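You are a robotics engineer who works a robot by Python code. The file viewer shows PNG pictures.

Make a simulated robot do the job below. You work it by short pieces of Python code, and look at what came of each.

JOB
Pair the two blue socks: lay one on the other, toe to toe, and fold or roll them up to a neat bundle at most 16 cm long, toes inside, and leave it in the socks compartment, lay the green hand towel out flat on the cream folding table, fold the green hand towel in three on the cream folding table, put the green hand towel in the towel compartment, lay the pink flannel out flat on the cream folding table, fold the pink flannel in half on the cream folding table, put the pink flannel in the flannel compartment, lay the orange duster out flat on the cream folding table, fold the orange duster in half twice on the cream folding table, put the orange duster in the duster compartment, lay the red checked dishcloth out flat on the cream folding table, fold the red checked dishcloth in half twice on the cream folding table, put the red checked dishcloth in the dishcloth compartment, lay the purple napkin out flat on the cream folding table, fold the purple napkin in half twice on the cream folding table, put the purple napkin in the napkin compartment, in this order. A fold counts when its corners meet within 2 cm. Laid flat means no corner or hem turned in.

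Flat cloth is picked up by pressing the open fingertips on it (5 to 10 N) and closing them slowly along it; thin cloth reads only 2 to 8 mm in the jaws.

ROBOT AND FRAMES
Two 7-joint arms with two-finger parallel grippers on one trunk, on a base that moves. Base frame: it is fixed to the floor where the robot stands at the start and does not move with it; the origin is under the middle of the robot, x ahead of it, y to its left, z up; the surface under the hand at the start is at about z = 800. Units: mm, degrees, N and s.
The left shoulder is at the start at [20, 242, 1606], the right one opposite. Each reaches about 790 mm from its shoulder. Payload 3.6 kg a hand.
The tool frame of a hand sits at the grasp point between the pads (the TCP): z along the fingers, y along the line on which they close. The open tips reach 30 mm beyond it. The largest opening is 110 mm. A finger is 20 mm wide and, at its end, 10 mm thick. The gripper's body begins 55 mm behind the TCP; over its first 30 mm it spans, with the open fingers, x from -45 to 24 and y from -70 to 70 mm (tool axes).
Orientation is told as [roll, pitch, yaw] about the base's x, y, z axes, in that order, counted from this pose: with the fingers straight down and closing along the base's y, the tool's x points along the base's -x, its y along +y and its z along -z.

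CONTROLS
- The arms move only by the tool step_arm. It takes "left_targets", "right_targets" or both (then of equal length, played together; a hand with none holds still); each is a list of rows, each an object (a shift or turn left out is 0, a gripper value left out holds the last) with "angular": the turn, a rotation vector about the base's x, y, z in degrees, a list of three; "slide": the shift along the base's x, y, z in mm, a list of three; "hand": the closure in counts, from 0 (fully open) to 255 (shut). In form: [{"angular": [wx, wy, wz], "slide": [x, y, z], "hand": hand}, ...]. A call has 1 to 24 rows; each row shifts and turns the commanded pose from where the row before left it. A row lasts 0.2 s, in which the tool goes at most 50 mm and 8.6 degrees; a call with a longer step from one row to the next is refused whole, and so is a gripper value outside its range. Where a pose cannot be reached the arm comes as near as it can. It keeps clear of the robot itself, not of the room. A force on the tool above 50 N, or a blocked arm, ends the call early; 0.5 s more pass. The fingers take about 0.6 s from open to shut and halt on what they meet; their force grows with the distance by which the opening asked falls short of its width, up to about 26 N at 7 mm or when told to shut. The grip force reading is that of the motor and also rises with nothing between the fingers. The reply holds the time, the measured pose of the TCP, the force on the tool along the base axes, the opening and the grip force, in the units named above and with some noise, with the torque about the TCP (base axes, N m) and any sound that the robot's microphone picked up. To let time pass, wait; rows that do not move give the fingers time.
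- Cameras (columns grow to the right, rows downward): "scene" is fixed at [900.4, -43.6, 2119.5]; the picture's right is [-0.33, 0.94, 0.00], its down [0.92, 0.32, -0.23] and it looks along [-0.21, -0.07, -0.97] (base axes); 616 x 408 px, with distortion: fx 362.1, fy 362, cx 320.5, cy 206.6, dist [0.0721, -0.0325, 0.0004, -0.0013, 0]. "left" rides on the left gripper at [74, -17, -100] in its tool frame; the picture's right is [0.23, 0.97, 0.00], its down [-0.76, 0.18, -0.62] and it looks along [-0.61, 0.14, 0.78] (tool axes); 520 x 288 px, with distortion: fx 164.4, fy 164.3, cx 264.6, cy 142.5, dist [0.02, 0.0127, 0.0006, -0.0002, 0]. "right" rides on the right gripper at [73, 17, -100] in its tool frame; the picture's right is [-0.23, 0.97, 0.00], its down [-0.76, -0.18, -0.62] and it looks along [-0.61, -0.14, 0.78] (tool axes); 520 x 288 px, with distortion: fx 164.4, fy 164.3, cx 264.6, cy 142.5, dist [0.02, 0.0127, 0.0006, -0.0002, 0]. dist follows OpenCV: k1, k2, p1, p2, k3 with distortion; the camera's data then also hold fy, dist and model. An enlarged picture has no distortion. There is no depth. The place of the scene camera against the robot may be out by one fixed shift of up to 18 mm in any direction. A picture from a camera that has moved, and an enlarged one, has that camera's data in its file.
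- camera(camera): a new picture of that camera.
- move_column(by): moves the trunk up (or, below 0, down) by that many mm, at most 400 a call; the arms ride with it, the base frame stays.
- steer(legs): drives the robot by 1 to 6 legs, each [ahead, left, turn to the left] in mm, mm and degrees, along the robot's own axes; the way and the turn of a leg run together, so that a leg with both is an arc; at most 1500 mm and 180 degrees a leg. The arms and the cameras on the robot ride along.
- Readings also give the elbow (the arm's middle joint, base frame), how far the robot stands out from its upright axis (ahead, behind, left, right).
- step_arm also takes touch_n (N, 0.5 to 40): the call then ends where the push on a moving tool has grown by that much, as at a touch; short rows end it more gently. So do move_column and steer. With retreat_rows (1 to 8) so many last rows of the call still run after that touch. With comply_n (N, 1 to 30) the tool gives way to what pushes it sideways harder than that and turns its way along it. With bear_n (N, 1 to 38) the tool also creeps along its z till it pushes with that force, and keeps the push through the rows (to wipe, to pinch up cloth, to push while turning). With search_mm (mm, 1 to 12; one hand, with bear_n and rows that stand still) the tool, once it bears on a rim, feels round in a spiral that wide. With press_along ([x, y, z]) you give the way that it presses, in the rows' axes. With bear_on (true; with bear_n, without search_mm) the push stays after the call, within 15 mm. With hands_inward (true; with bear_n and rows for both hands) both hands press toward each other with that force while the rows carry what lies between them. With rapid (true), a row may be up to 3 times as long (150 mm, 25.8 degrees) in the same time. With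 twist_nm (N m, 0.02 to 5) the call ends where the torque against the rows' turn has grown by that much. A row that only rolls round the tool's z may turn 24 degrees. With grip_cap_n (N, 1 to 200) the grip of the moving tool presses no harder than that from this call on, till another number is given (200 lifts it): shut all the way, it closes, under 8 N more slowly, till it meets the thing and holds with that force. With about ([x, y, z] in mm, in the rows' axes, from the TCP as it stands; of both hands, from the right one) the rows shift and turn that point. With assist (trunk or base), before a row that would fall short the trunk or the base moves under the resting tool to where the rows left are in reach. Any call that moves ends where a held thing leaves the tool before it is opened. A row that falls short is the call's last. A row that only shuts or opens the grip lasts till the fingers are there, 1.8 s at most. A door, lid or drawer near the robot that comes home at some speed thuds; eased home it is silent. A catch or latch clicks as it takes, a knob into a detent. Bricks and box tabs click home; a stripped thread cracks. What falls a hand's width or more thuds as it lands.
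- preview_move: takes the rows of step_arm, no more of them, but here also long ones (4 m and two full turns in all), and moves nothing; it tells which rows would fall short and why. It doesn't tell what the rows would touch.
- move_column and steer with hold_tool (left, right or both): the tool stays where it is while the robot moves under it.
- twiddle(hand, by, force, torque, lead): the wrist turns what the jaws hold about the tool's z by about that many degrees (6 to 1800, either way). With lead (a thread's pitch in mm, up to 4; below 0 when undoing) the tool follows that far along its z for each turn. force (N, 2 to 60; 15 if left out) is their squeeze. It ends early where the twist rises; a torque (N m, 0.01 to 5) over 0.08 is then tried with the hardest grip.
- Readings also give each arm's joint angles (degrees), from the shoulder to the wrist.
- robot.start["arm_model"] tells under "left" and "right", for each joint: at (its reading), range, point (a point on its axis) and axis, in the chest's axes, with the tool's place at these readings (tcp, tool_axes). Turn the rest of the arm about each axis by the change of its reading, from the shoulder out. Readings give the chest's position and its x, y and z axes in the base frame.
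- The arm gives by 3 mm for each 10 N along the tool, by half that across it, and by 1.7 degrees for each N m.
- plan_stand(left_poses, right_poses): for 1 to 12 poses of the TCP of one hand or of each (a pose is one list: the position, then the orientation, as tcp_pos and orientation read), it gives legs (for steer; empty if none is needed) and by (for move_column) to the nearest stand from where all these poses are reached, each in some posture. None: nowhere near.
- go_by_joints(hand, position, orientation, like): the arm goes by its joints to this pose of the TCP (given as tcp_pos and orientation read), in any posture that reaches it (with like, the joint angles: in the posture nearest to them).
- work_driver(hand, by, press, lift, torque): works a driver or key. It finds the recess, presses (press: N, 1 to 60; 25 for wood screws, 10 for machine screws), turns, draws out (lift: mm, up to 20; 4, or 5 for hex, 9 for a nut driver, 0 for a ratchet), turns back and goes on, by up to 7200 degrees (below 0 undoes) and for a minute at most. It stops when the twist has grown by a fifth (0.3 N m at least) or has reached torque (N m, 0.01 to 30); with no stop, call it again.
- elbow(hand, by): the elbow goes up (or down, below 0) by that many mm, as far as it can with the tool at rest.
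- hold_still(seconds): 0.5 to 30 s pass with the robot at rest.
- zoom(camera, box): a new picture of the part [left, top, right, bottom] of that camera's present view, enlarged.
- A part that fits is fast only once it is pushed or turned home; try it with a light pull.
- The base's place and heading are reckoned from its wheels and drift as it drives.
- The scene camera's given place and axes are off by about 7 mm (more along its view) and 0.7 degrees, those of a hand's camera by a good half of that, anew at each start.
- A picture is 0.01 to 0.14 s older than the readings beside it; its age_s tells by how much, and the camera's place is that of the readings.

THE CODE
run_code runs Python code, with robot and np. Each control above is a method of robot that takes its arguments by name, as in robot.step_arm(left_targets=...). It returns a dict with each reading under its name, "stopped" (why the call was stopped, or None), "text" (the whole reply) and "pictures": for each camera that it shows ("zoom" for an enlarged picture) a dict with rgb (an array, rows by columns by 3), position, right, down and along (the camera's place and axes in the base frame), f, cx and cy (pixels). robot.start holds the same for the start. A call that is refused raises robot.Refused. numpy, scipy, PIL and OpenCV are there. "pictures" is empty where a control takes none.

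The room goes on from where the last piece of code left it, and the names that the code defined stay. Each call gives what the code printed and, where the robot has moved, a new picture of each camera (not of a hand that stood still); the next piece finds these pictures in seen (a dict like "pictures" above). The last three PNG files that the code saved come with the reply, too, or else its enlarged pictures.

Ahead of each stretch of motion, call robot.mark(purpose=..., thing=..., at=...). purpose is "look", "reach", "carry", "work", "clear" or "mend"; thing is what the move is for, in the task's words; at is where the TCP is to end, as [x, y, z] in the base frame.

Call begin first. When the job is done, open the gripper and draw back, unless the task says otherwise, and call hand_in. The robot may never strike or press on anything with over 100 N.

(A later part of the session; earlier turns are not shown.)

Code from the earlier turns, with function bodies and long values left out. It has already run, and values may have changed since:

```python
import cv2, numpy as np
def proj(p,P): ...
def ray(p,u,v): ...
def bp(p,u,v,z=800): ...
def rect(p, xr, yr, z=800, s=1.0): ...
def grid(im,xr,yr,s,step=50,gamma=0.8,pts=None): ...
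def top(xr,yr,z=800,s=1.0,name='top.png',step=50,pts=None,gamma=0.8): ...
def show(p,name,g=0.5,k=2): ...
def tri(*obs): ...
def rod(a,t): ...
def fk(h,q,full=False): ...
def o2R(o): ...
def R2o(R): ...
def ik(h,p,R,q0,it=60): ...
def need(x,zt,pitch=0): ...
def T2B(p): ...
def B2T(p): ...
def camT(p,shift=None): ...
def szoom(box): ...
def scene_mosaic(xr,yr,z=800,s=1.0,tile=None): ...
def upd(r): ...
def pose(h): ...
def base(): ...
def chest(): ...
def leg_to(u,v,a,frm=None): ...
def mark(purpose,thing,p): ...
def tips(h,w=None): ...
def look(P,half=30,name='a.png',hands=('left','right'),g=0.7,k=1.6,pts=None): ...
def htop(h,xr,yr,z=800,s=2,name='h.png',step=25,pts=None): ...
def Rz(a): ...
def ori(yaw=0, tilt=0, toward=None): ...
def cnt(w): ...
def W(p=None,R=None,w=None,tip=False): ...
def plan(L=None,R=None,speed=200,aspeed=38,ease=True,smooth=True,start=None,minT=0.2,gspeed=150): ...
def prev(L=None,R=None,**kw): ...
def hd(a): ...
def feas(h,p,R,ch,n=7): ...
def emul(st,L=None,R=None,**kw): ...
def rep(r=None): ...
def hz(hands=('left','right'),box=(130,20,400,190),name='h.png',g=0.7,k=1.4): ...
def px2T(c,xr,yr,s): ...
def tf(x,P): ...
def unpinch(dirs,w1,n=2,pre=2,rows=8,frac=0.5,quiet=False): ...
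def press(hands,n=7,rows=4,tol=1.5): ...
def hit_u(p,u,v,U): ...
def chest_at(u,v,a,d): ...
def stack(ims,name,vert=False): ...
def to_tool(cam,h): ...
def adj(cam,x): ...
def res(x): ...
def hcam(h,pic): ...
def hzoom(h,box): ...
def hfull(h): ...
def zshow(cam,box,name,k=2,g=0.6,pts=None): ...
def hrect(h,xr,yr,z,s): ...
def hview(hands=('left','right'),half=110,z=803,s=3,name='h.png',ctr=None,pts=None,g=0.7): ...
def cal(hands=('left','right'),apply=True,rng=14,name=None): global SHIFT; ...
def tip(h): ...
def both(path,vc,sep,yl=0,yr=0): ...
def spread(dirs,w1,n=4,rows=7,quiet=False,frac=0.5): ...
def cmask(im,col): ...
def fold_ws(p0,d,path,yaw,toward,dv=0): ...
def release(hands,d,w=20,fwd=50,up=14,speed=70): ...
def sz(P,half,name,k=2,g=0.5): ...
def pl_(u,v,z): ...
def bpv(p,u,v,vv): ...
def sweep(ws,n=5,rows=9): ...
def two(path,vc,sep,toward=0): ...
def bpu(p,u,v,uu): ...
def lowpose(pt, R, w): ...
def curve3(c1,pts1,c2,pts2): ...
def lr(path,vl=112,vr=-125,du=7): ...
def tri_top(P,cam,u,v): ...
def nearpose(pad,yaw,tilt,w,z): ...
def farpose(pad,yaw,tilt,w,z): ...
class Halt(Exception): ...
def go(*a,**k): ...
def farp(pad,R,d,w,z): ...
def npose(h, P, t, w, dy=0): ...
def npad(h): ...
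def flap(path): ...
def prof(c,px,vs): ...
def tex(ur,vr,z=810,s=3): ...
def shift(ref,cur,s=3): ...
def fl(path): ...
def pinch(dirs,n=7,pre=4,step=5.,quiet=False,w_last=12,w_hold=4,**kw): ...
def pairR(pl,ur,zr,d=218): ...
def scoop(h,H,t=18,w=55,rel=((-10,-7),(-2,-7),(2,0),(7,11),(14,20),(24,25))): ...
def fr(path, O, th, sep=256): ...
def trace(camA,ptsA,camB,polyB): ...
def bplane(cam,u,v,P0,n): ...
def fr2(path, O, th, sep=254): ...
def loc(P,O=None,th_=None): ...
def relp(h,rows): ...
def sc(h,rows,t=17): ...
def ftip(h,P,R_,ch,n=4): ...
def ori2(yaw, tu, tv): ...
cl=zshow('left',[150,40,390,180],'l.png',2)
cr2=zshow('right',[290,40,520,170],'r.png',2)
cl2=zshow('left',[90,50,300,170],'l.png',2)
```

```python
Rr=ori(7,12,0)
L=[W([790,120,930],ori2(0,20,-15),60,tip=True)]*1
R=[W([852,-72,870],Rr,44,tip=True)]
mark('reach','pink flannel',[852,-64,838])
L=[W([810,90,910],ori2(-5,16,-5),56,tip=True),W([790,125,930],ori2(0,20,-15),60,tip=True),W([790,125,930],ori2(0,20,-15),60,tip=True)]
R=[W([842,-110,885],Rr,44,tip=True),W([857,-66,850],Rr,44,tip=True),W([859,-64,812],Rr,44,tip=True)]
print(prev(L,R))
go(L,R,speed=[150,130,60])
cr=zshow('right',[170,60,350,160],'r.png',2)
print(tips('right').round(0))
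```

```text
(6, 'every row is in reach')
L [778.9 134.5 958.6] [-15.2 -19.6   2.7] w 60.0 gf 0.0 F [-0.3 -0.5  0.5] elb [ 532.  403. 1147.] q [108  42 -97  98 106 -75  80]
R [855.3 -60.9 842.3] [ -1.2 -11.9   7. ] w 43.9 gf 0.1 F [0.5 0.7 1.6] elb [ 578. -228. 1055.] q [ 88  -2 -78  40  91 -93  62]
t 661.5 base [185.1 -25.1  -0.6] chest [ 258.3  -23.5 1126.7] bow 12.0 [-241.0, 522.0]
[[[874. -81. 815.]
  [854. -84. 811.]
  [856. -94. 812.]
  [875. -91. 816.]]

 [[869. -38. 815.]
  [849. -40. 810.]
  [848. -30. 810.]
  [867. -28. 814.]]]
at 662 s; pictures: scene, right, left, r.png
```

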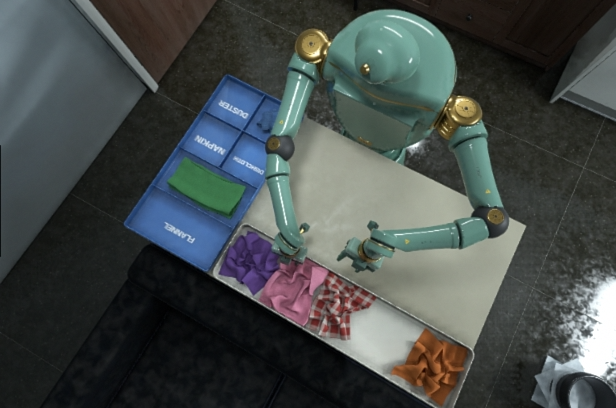

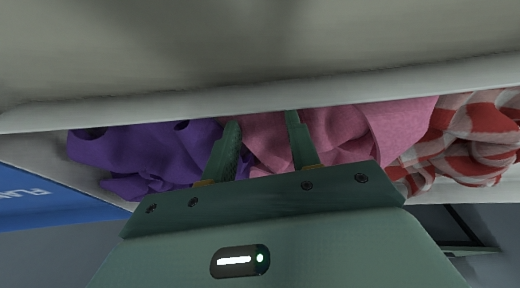

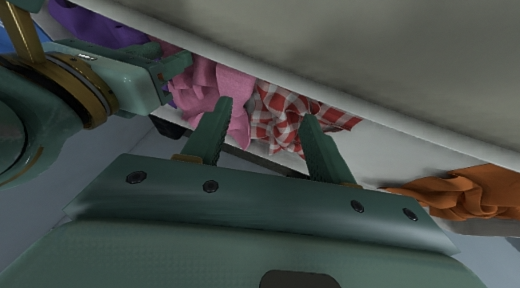

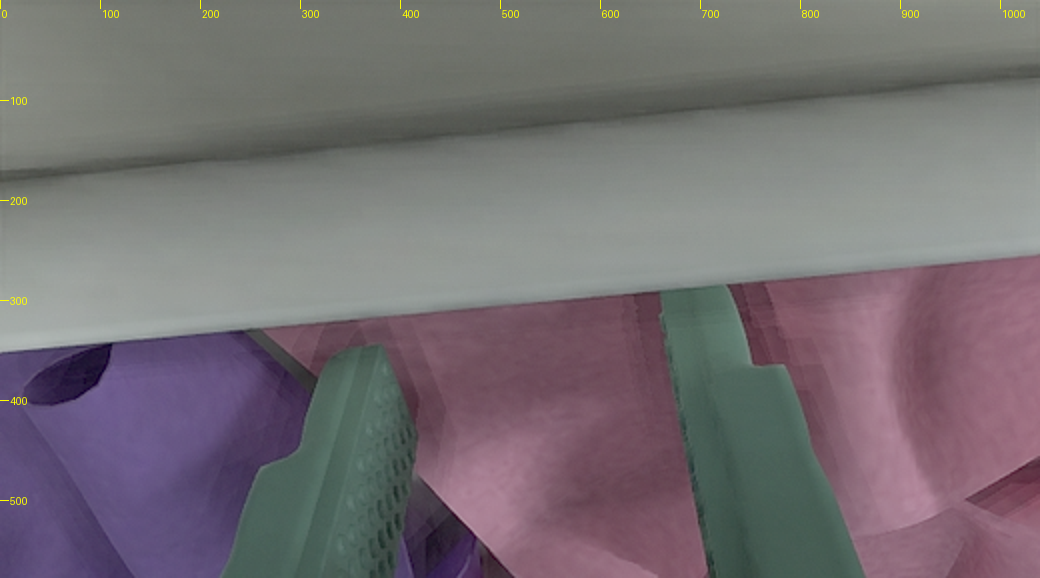

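```python
mark('work','pink flannel',[860,-62,836])
r=pinch({'right':None},n=8,pre=4,step=4)
print(tip('right'))
cr=zshow('right',[200,70,320,150],'r.png',2)
```

```text
L [778.2 134.3 958.7] [-15.2 -19.6   2.7] w 60.0 gf 0.1 F [0.8 0.2 0.9] elb [ 532.  403. 1147.] q [108  42 -97  98 106 -75  80]
R [856.4 -62.6 837.9] [ -1.2 -12.1   6.9] w 6.8 gf 12.0 F [-0.4  1.1  7.2] elb [ 577. -223. 1051.] q [ 87  -3 -77  38  90 -92  61]
t 670.9 base [185.1 -25.1  -0.6] chest [ 257.2  -24.6 1127. ] bow 11.9 [-241.0, 522.0]
[862.7 -62.5 808.6]
at 671 s; pictures: scene, right, r.png
```

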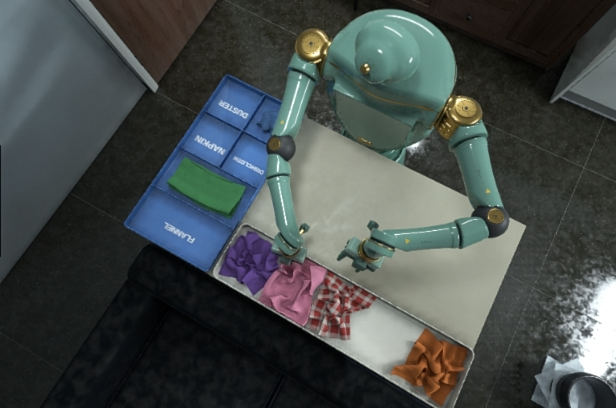

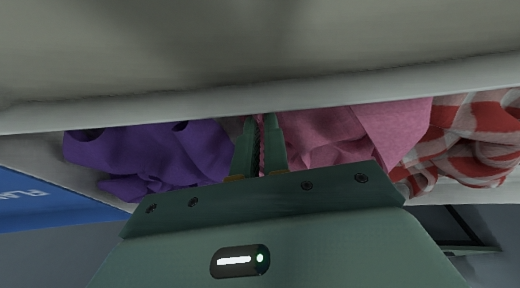

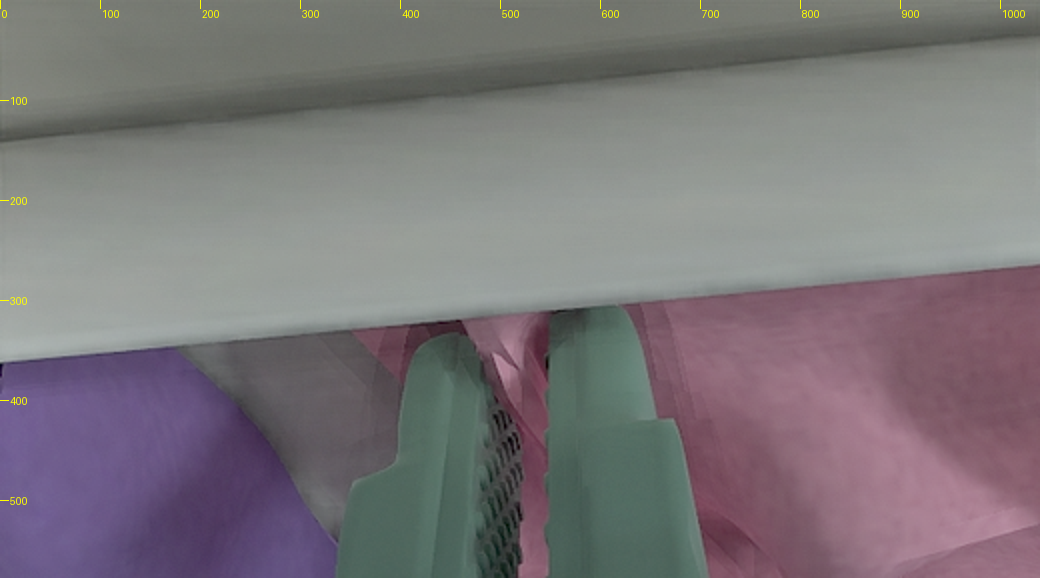

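```python
mark('carry','pink flannel',[855,-58,900])
go(None,[W([861,-61,830],ori(7,13,0),tip=True),W([865,-52,885],ori(5,20,0),tip=True)],speed=[50,90])
cr=zshow('right',[170,30,370,160],'r.png',2)
cl=zshow('left',[100,30,300,160],'l.png',2)
```

```text
L [778.4 134.3 958.2] [-15.2 -19.6   2.7] w 60.0 gf 0.0 F [-0.9 -0.3  0.8] elb [ 532.  403. 1147.] q [108  42 -97  98 106 -75  80]
R [854.7 -51.8 909.7] [ -2.1 -19.8   5.6] w 6.1 gf 9.3 F [-1.   0.5 -0.4] elb [ 585. -254. 1072.] q [ 92   2 -77  55  89 -98  76]
t 672.8 base [185.1 -25.1  -0.6] chest [ 258.5  -24.1 1125.9] bow 12.0 [-240.0, 523.0]
at 673 s; pictures: scene, right, r.png, l.png
```

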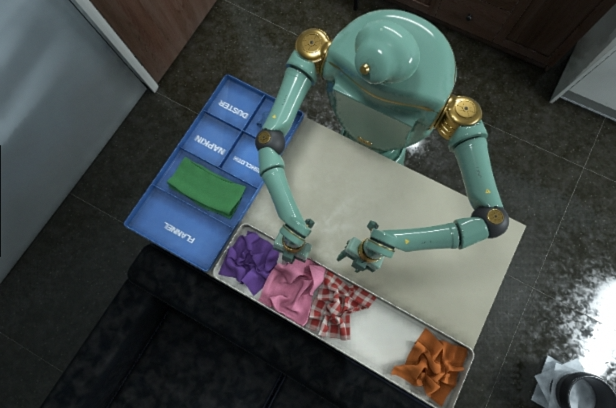

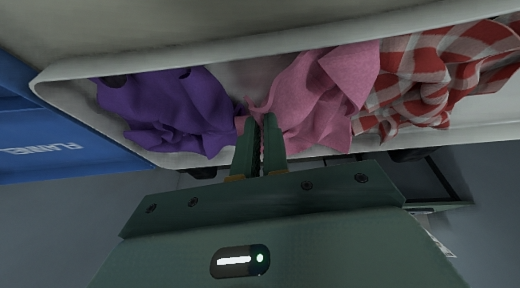

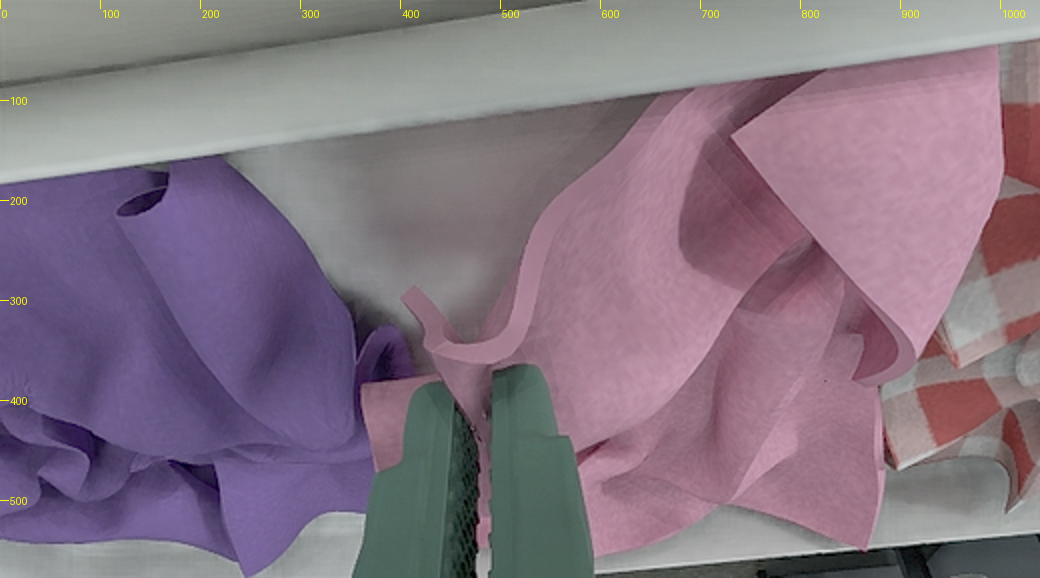

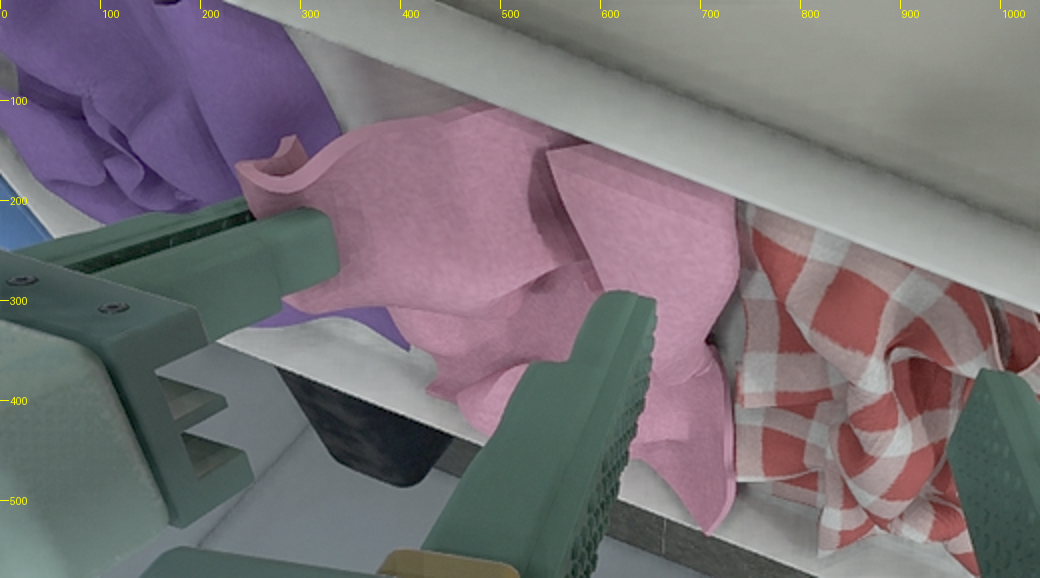

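```python
R=[W([868,-35,980],ori(3,32,0),tip=True),W([850,-35,1080],ori(0,46,0),tip=True),W([815,-55,1160],ori(0,58,0),tip=True)]
L=[W([785,140,930],ori2(0,22,-22),60,tip=True),W([780,155,930],ori2(0,22,-30),60,tip=True),W([775,165,930],ori2(0,22,-35),60,tip=True)]
print(prev(None,R))
mark('carry','pink flannel',[690,-55,1160])
go(None,R,speed=150)
r=upd(robot.steer(legs=[leg_to(65,-25,0)]));rep(r)
c=sz([690,-30,980],60,'a.png',1.8)
cl=zshow('left',[0,0,400,288],'l.png',2)
cr=zshow('right',[100,0,420,200],'r.png',2)
```

```text
(9, 'every row is in reach')
L [778.3 134.3 958. ] [-15.2 -19.6   2.7] w 60.0 gf 0.0 F [0.1 0.2 0. ] elb [ 528.  404. 1149.] q [108  42 -97  98 106 -75  80]
R [ 790.   -55.8 1178. ] [  0.1 -57.8  -0. ] w 4.9 gf 25.9 F [-0.2 -0.2 -0.1] elb [ 576. -326. 1193.] q [ 114   16  -75   98   85 -115  112]
t 675.6 base [185.1 -25.1  -0.6] chest [ 258.7  -24.2 1125.4] bow 12.0 [-240.0, 523.0]
L [656.2 141.  957.1] [-15.  -19.8   3.4] w 60.0 gf 0.0 F [-0.9 -0.5 -0.3] elb [ 403.  407. 1147.] q [108  42 -97  98 106 -75  80]
R [ 670.   -47.5 1176.5] [  0.5 -58.    0.5] w 4.9 gf 26.7 F [-0.1  0.5 -1. ] elb [ 454. -326. 1193.] q [ 114   16  -75   98   84 -115  112]
t 677.6 base [ 62.9 -20.9   0.2] chest [ 139.1  -23.2 1125.8] bow 12.0 [-239.0, 524.0]
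at 680 s; pictures: scene, right, left, a.png, l.png, r.png
```

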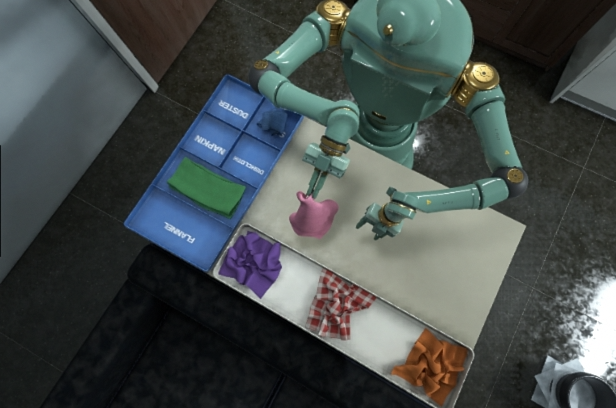

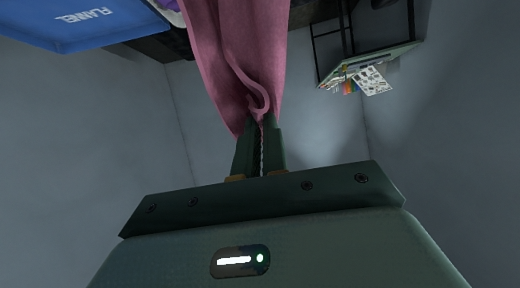

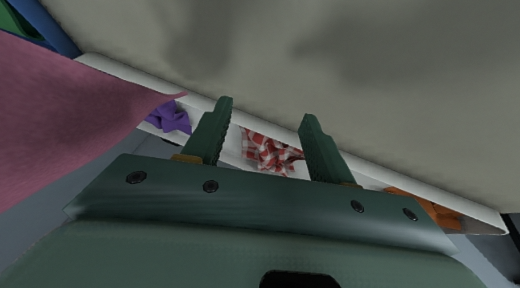

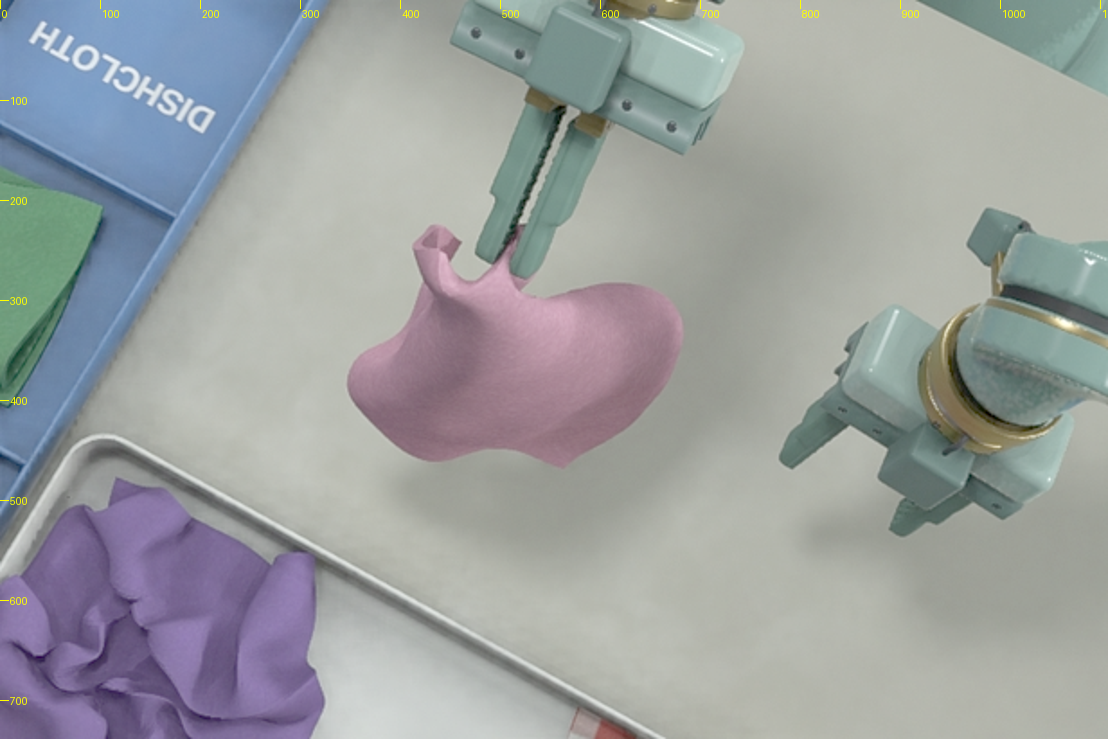

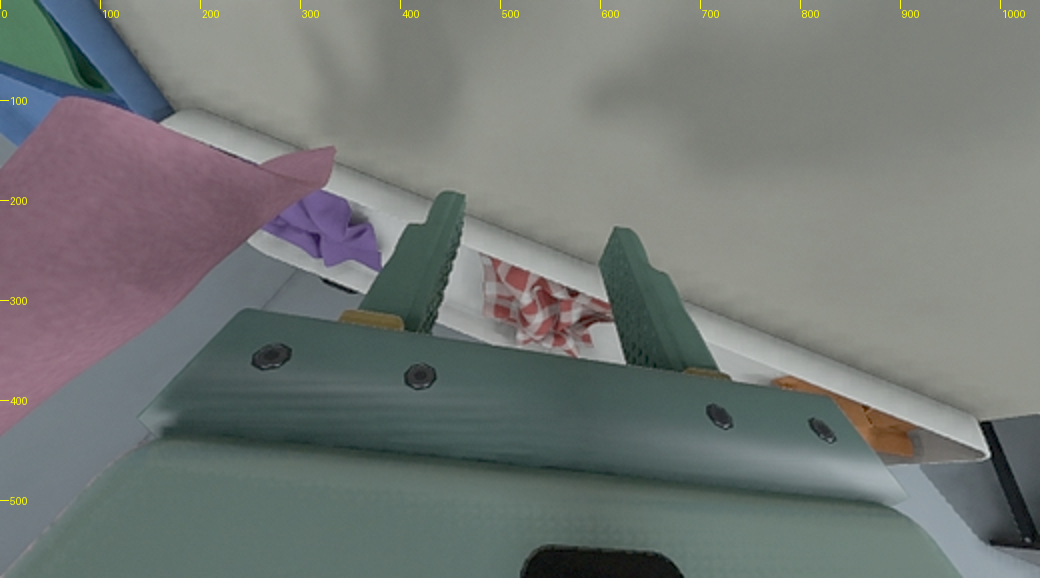

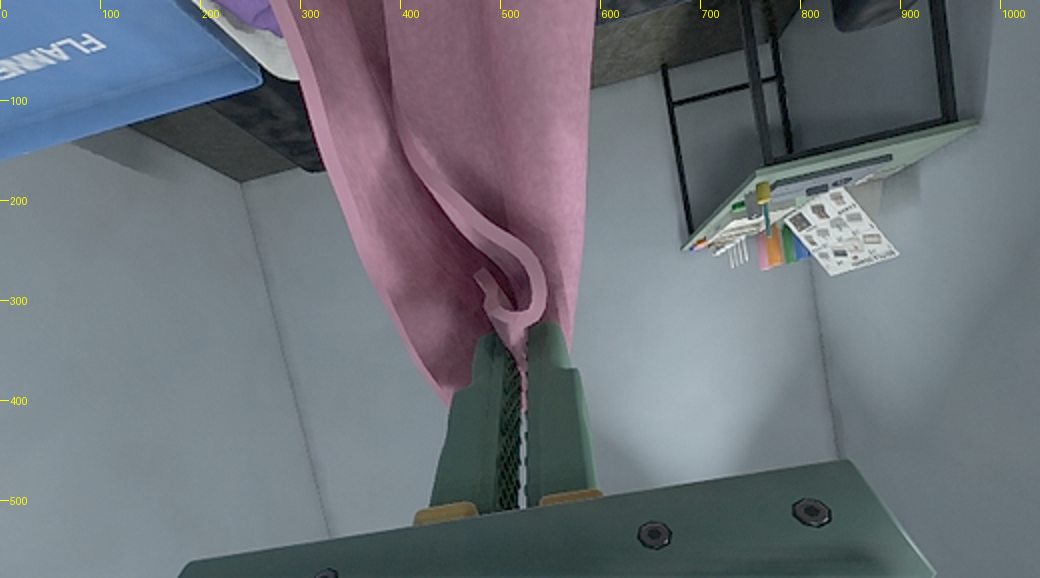

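```python
cal(('right',))
L=[W([625,55,895],ori(-55,60,-55),60,tip=True)]
print(prev(L,None))
```

```text
right at [ 629.  -48. 1229.] facing 0.94 score 0.1 offset [-5.5 -8. ] [11. 12. 17. 17.]
SHIFT [12.3 -2.9  0. ]
(10, 'every row is in reach')
at 685 s; pictures: scene, 1962_zoom.png
```

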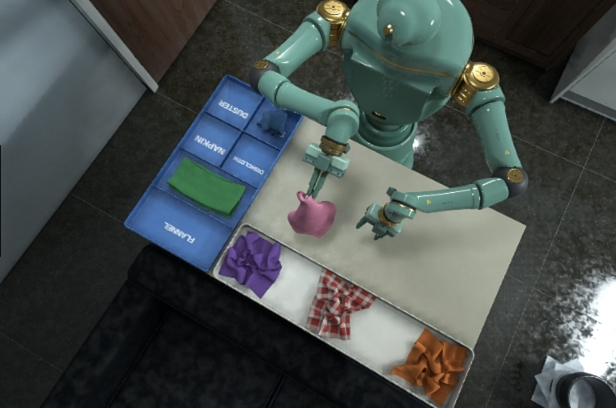

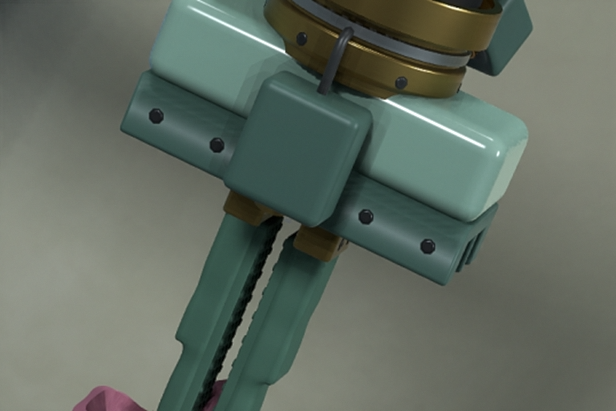

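```python
for q in [(682,325),(620,284),(565,466),(430,228),(348,380)]:
    print(q,bp(c,q[0],q[1],900).round(),bp(c,q[0],q[1],1000).round())
print(tri((c,565,466),(cl,335,148)))
L=[W([610,55,895],ori(-55,58,-55),56,tip=True)]
mark('reach','pink flannel',[610,55,895])
go(L,None,speed=150)
cl=zshow('left',[0,0,520,288],'l.png',2)
c=sz([690,-30,980],60,'a.png',1.8)
```

```text
(682, 325) [619.  13. 900.] [ 642.   19. 1000.]
(620, 284) [615. -29. 900.] [ 638.  -19. 1000.]
(565, 466) [721.  -7. 900.] [ 736.    1. 1000.]
(430, 228) [ 637. -139.  900.] [ 659. -120. 1000.]
(348, 380) [ 736. -136.  900.] [ 749. -118. 1000.]
(array([718. ,  -8.3, 880.9]), array([0.1, 0.1]))
L [595.5  75.5 911.9] [ -0.1 -58.  -54.8] w 55.7 gf 0.0 F [-0.7 -0.4  0.7] elb [ 355.  451. 1062.] q [ 86  53 -92 117  62 -29  30]
R [ 669.4  -47.5 1177. ] [  0.5 -58.    0.5] w 4.9 gf 26.0 F [ 0.1  0.  -0.3] elb [ 454. -326. 1193.] q [ 114   16  -75   98   84 -115  112]
t 687.3 base [ 63.1 -20.9   0.2] chest [ 138.7  -23.2 1125.9] bow 12.0 [-239.0, 524.0]
at 687 s; pictures: scene, left, l.png, a.png
```

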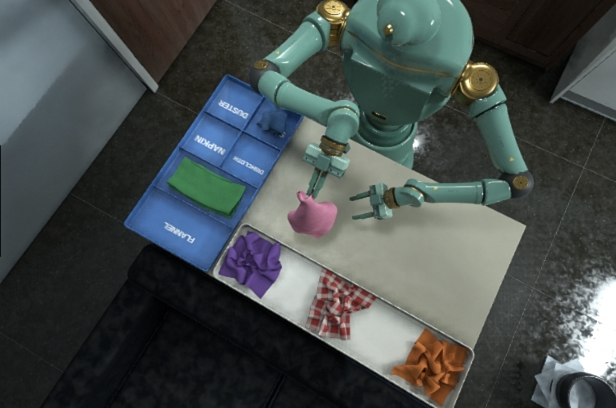

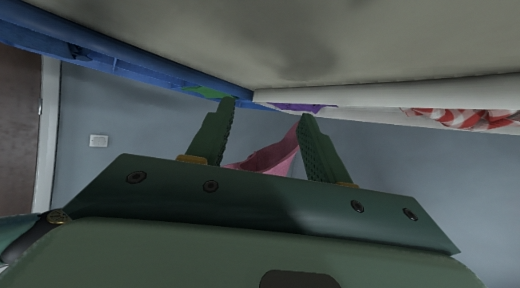

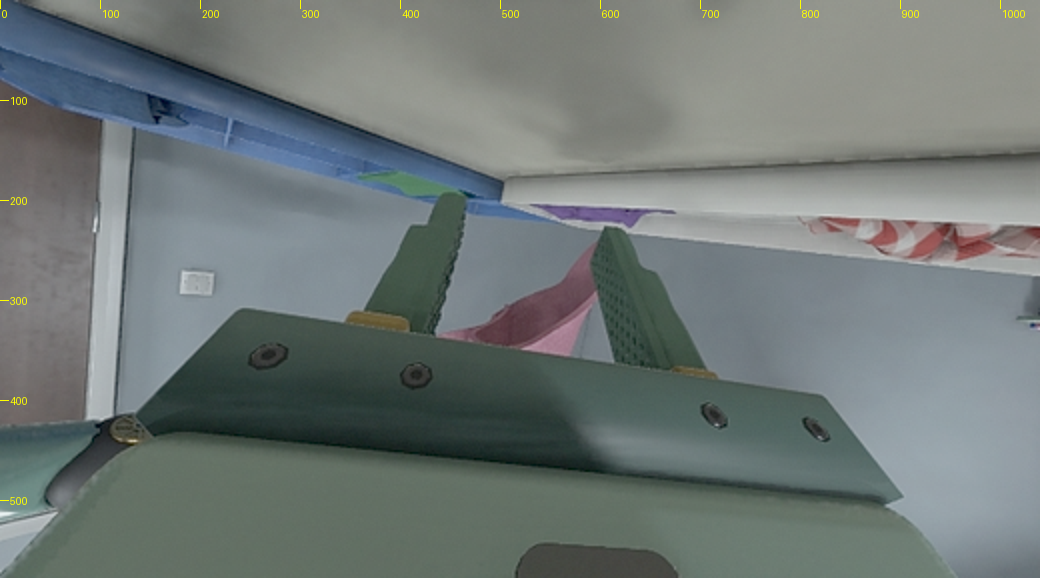

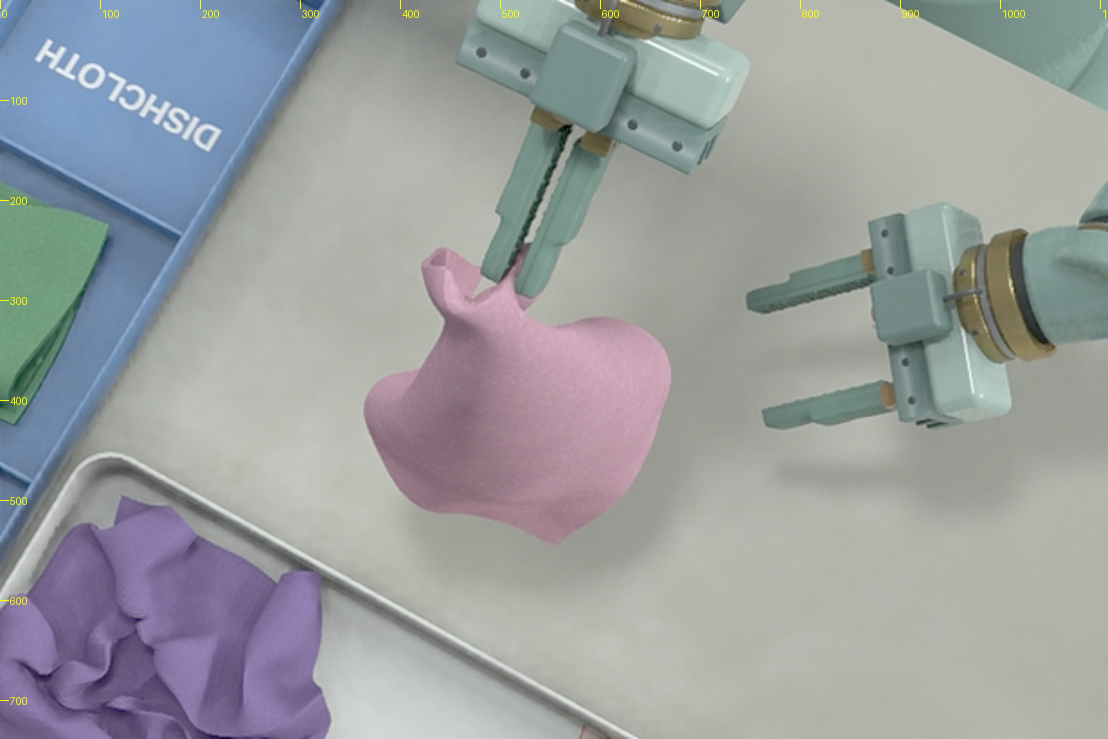

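```python
mark('carry','pink flannel',[685,-50,1078])
go(None,[W([690,-50,1075],ori(0,50,0),tip=True)],speed=90)
cl=zshow('left',[130,40,400,190],'l.png',2)
c=sz([670,-30,930],50,'a.png',1.8)
cr=zshow('right',[100,0,420,200],'r.png',2)
```

```text
L [595.6  75.8 912.2] [ -0.2 -57.9 -54.8] w 55.7 gf 0.1 F [0.1 0.  0.4] elb [ 355.  452. 1066.] q [ 86  53 -92 117  62 -29  30]
R [ 668.4  -49.7 1093.5] [  0.2 -50.3  -0. ] w 4.9 gf 25.7 F [ 0.6  0.2 -0.4] elb [ 466. -328. 1154.] q [ 107   17  -79  100   84 -114  115]
t 689.0 base [ 63.1 -20.9   0.2] chest [ 138.6  -23.1 1125.9] bow 12.0 [-239.0, 524.0]
at 690 s; pictures: scene, right, l.png, a.png, r.png
```

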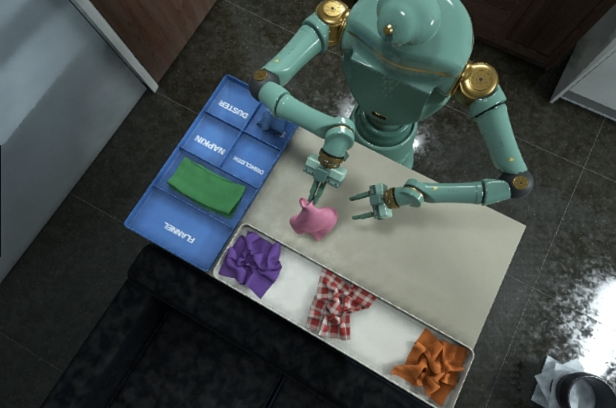

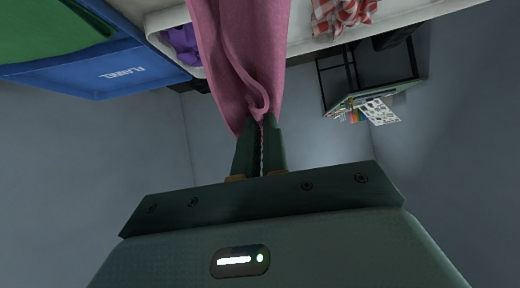

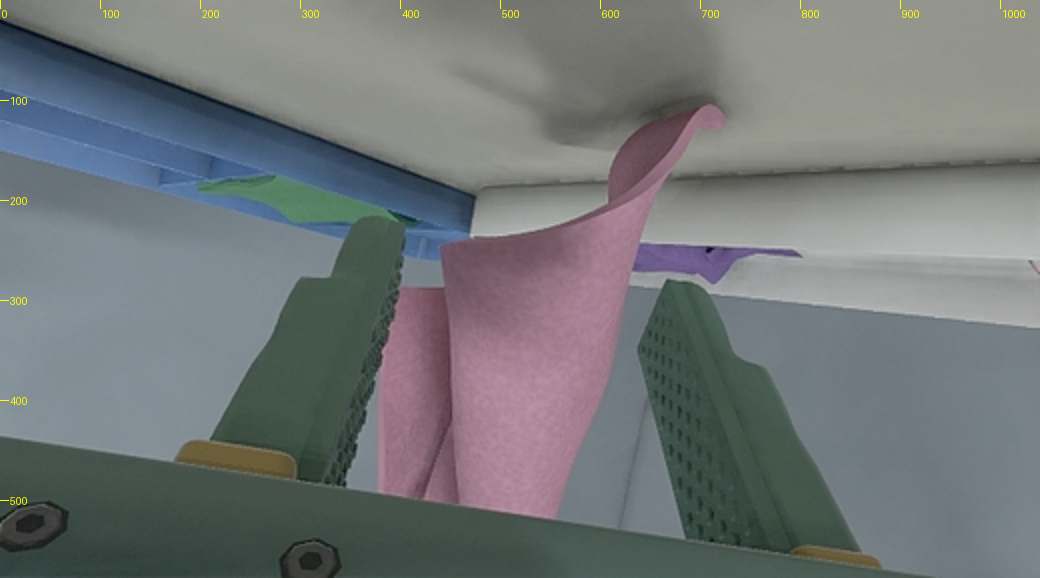

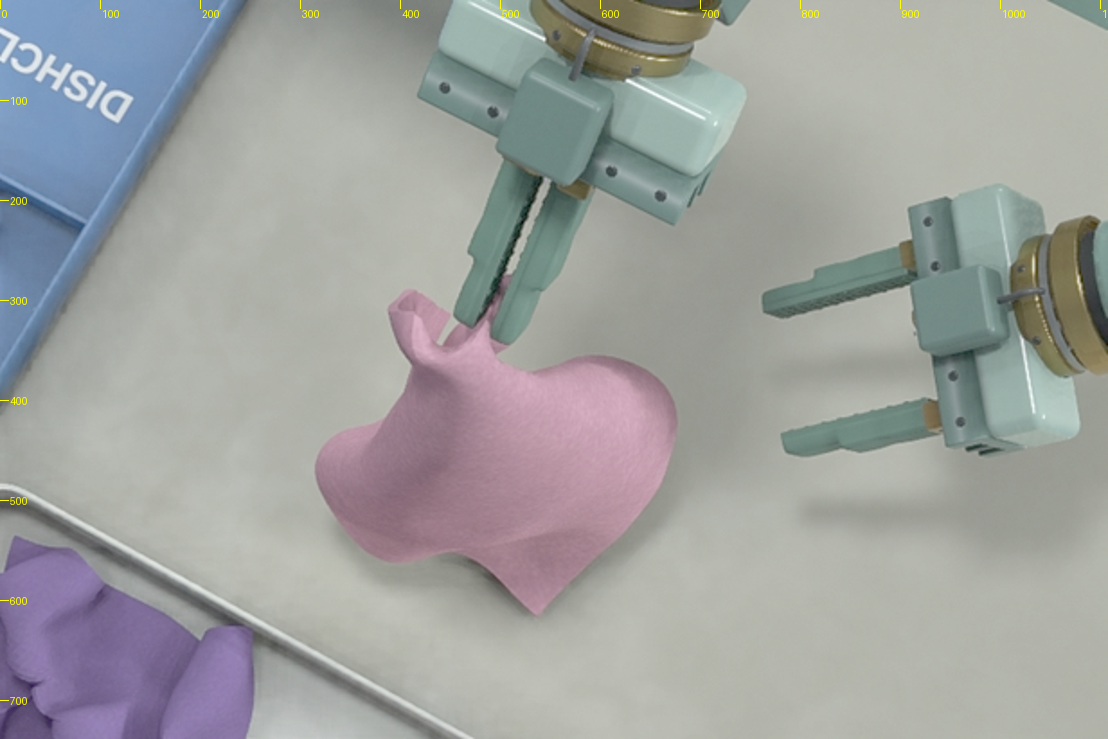

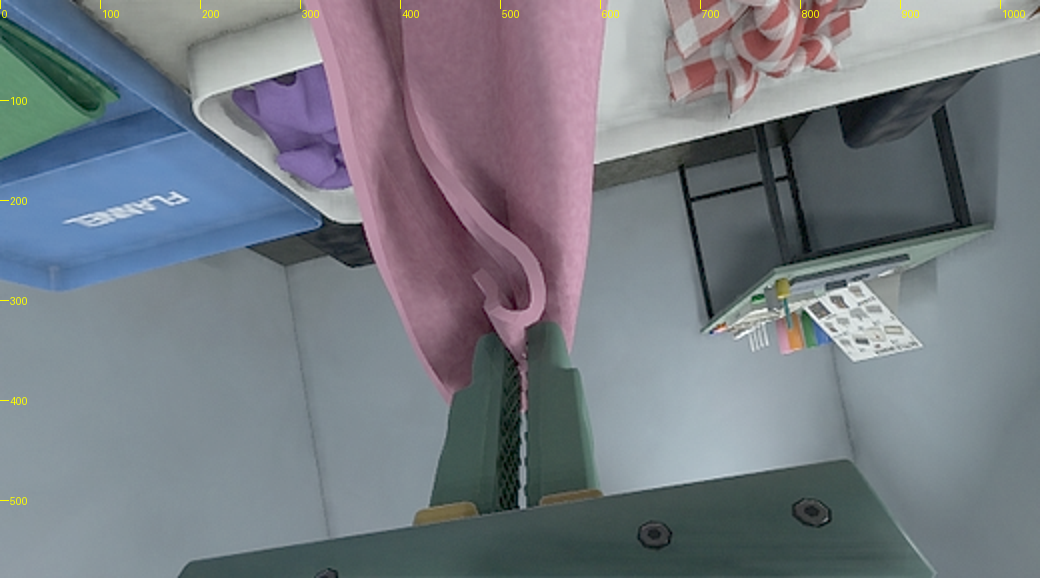

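```python
print('shadow tip',bp(cl,452,68,801).round(1))
print('finger shadows',bp(c,775,375,801).round(1),bp(c,800,513,801).round(1),'fingers',tips('left').mean(1).round(1))
o=np.asarray(cl['position']);d=ray(cl,441,245)
for t in range(180,330,15):
    P=o+d*t;print(t,P.round(0),proj(c,P)[0].round(),proj(cr,P)[0].round())
# hem plane from the right camera
orr=np.asarray(cr['position']);n_=np.cross(ray(cr,405,90),ray(cr,400,2));n_/=np.linalg.norm(n_)
for q in [(441,245),(450,370),(458,505)]: print(q,bplane(cl,q[0],q[1],orr,n_).round(1))
print('tail',tri((c,537,614),(cl,724,126)))
```

```text
shadow tip [666.9 -79.  801. ]
finger shadows [592.1  56.4 801. ] [648.9  99.7 801. ] fingers [[583.3  36.1 896.3]
 [637.1  73.8 896.2]]
180 [615.  14. 885.] [688. 335.] [ 645. -962.]
195 [623.   1. 883.] [656. 339.] [ 569. -796.]
210 [631. -11. 882.] [625. 343.] [ 510. -665.]
225 [640. -23. 880.] [594. 346.] [ 461. -559.]
240 [648. -36. 879.] [563. 350.] [ 421. -471.]
255 [656. -48. 877.] [531. 354.] [ 388. -398.]
270 [665. -60. 875.] [500. 358.] [ 359. -335.]
285 [673. -73. 874.] [469. 361.] [ 334. -281.]
300 [681. -85. 872.] [438. 365.] [ 313. -234.]
315 [690. -97. 871.] [407. 369.] [ 294. -193.]
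(441, 245) [658.9 -51.8 876.5]
(450, 370) [687.1 -68.8 927. ]
(458, 505) [ 726.9  -93.2 1001. ]
tail (array([753.8,   5.1, 802.4]), array([3.9, 3.9]))
at 690 s; pictures: none, as the robot has not moved
```

```python
cl2=zshow('left',[222,75,312,125],'l.png',2)
cr2=zshow('right',[190,0,300,70],'r.png',2,0.5)
c2=sz([662,-60,880],16,'a.png',1.6)
```

```text
at 690 s; pictures: l.png, r.png, a.png
```

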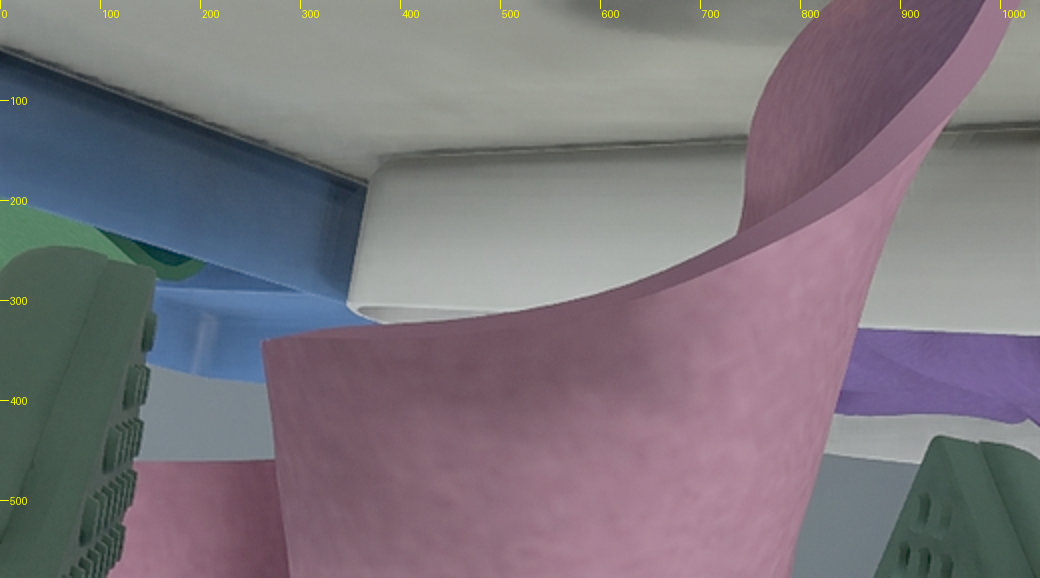

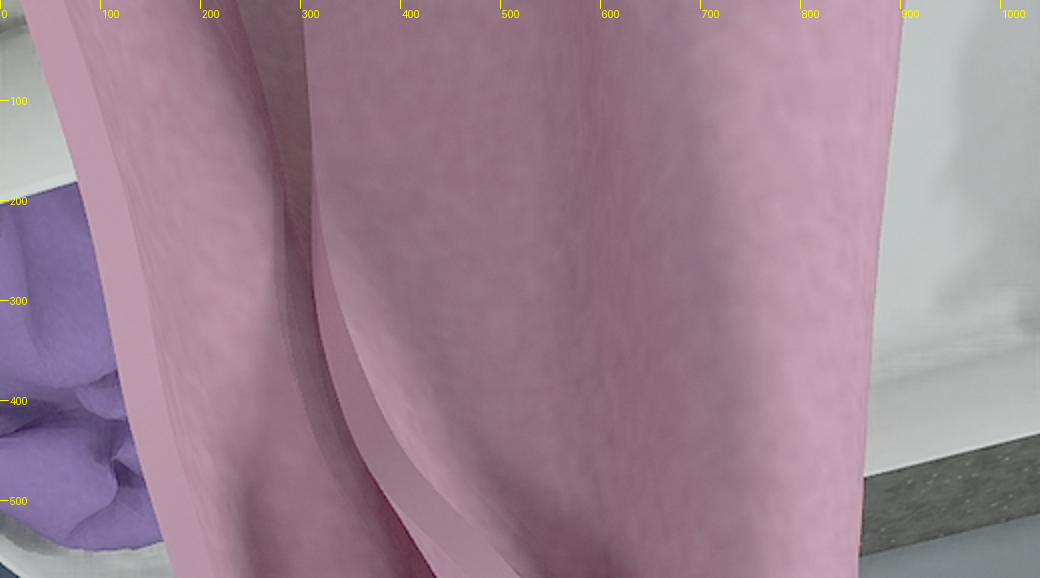

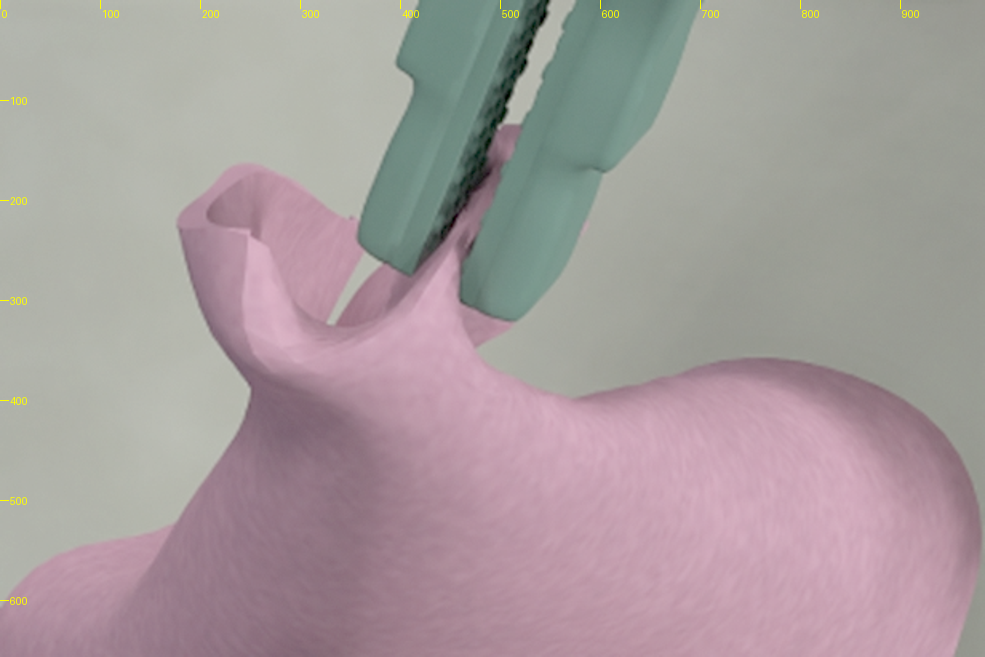

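```python
print(tri((c2,357,217),(cl,380,289)))
o=np.asarray(cl['position']);d=ray(cl,380,289)
for t in range(240,380,15):
    P=o+d*t;print(t,P.round(0),proj(c2,P)[0].round(),proj(cr,P)[0].round())
n_=np.cross(ray(cr,360,170),ray(cr,322,2));n_/=np.linalg.norm(n_)
for q in [(380,289),(380,400),(382,490)]: print(q,bplane(cl,q[0],q[1],orr,n_).round(1))
print('tips in scene',proj(c2,tips('right').reshape(-1,3))[0].round())
cl3=zshow('left',[205,95,275,175],'l.png',2)
```

```text
(array([657.5, -88.8, 897.4]), array([0.7, 0.7]))
240 [633. -47. 898.] [646. 201.] [ 362. -493.]
255 [640. -60. 898.] [558. 203.] [ 325. -409.]
270 [648. -73. 898.] [469. 205.] [ 294. -338.]
285 [655. -86. 898.] [381. 208.] [ 268. -277.]
300 [662. -99. 897.] [292. 210.] [ 245. -224.]
315 [ 670. -112.  897.] [204. 212.] [ 224. -177.]
330 [ 677. -125.  897.] [115. 214.] [ 207. -136.]
345 [ 685. -138.  897.] [ 27. 217.] [191. -99.]
360 [ 692. -151.  896.] [-61. 219.] [176. -67.]
375 [ 699. -164.  896.] [-150.  221.] [164. -37.]
(380, 289) [656.7 -88.7 897.6]
(380, 400) [667.2 -90.2 947. ]
(382, 490) [677.9 -92.1 990.8]
tips in scene [[401. 254.]
 [446. 204.]
 [386. 173.]
 [340. 222.]
 [431. 270.]
 [475. 220.]
 [536. 251.]
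 [492. 301.]]
at 690 s; pictures: l.png
```

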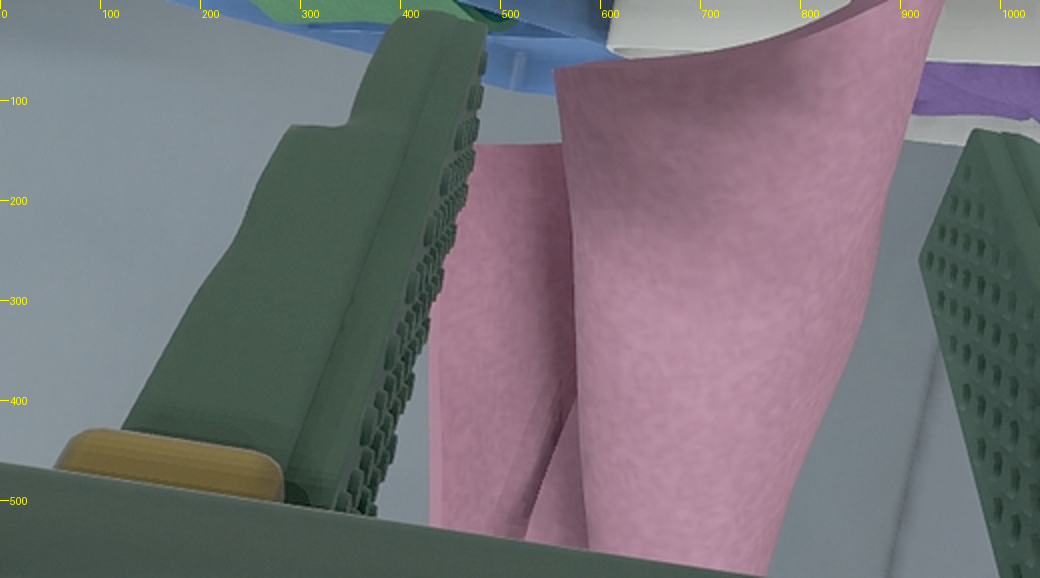

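```python
C=np.array([657.5,-89,897.])
def inair(hd,t,back,dz=9,w=34):
    R_=ori(hd,t,hd);return W(C+[0,0,dz]+R_[:,2]*back,R_,w,tip=True)
for hd,t in [(0,75),(-12,75),(-22,75),(-30,72)]:
    L=[W([590,-20,905],ori(-35,68,-35),44,tip=True),inair(hd,t,-35),inair(hd,t,16)]
    print(hd,t,prev(L,None))
```

```text
0 75 (10, 'every row is in reach')
-12 75 (9, 'every row is in reach')
-22 75 (8, 'every row is in reach')
-30 72 (7, 'every row is in reach')
at 690 s; pictures: scene
```

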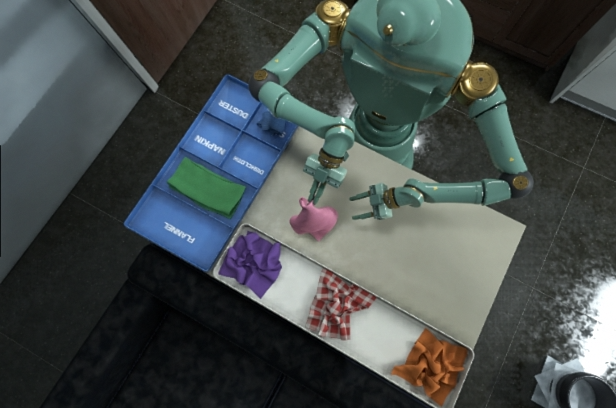

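```python
L=[W([590,-15,905],ori(-32,68,-32),44,tip=True),inair(-5,76,-35)]
mark('reach','pink flannel',[643,-88,910])
go(L,None,speed=[130,90])
cl=zshow('left',[190,70,340,180],'l.png',2)
c2=sz([662,-70,890],22,'a.png',1.6)
```

```text
L [595.3 -82.5 922.3] [  0.2 -76.2  -5.1] w 34.0 gf 0.1 F [-0.2  0.6 -0.2] elb [359. 207. 885.] q [  51    3  -71  105   -1 -102   98]
R [ 668.5  -50.  1093.6] [  0.3 -50.4  -0.1] w 4.9 gf 25.7 F [0.1 0.1 0.2] elb [ 466. -328. 1154.] q [ 107   17  -79  100   84 -114  115]
t 692.8 base [ 63.1 -20.9   0.2] chest [ 138.8  -23.3 1125.4] bow 12.0 [-239.0, 524.0]
at 693 s; pictures: scene, left, l.png, a.png
```

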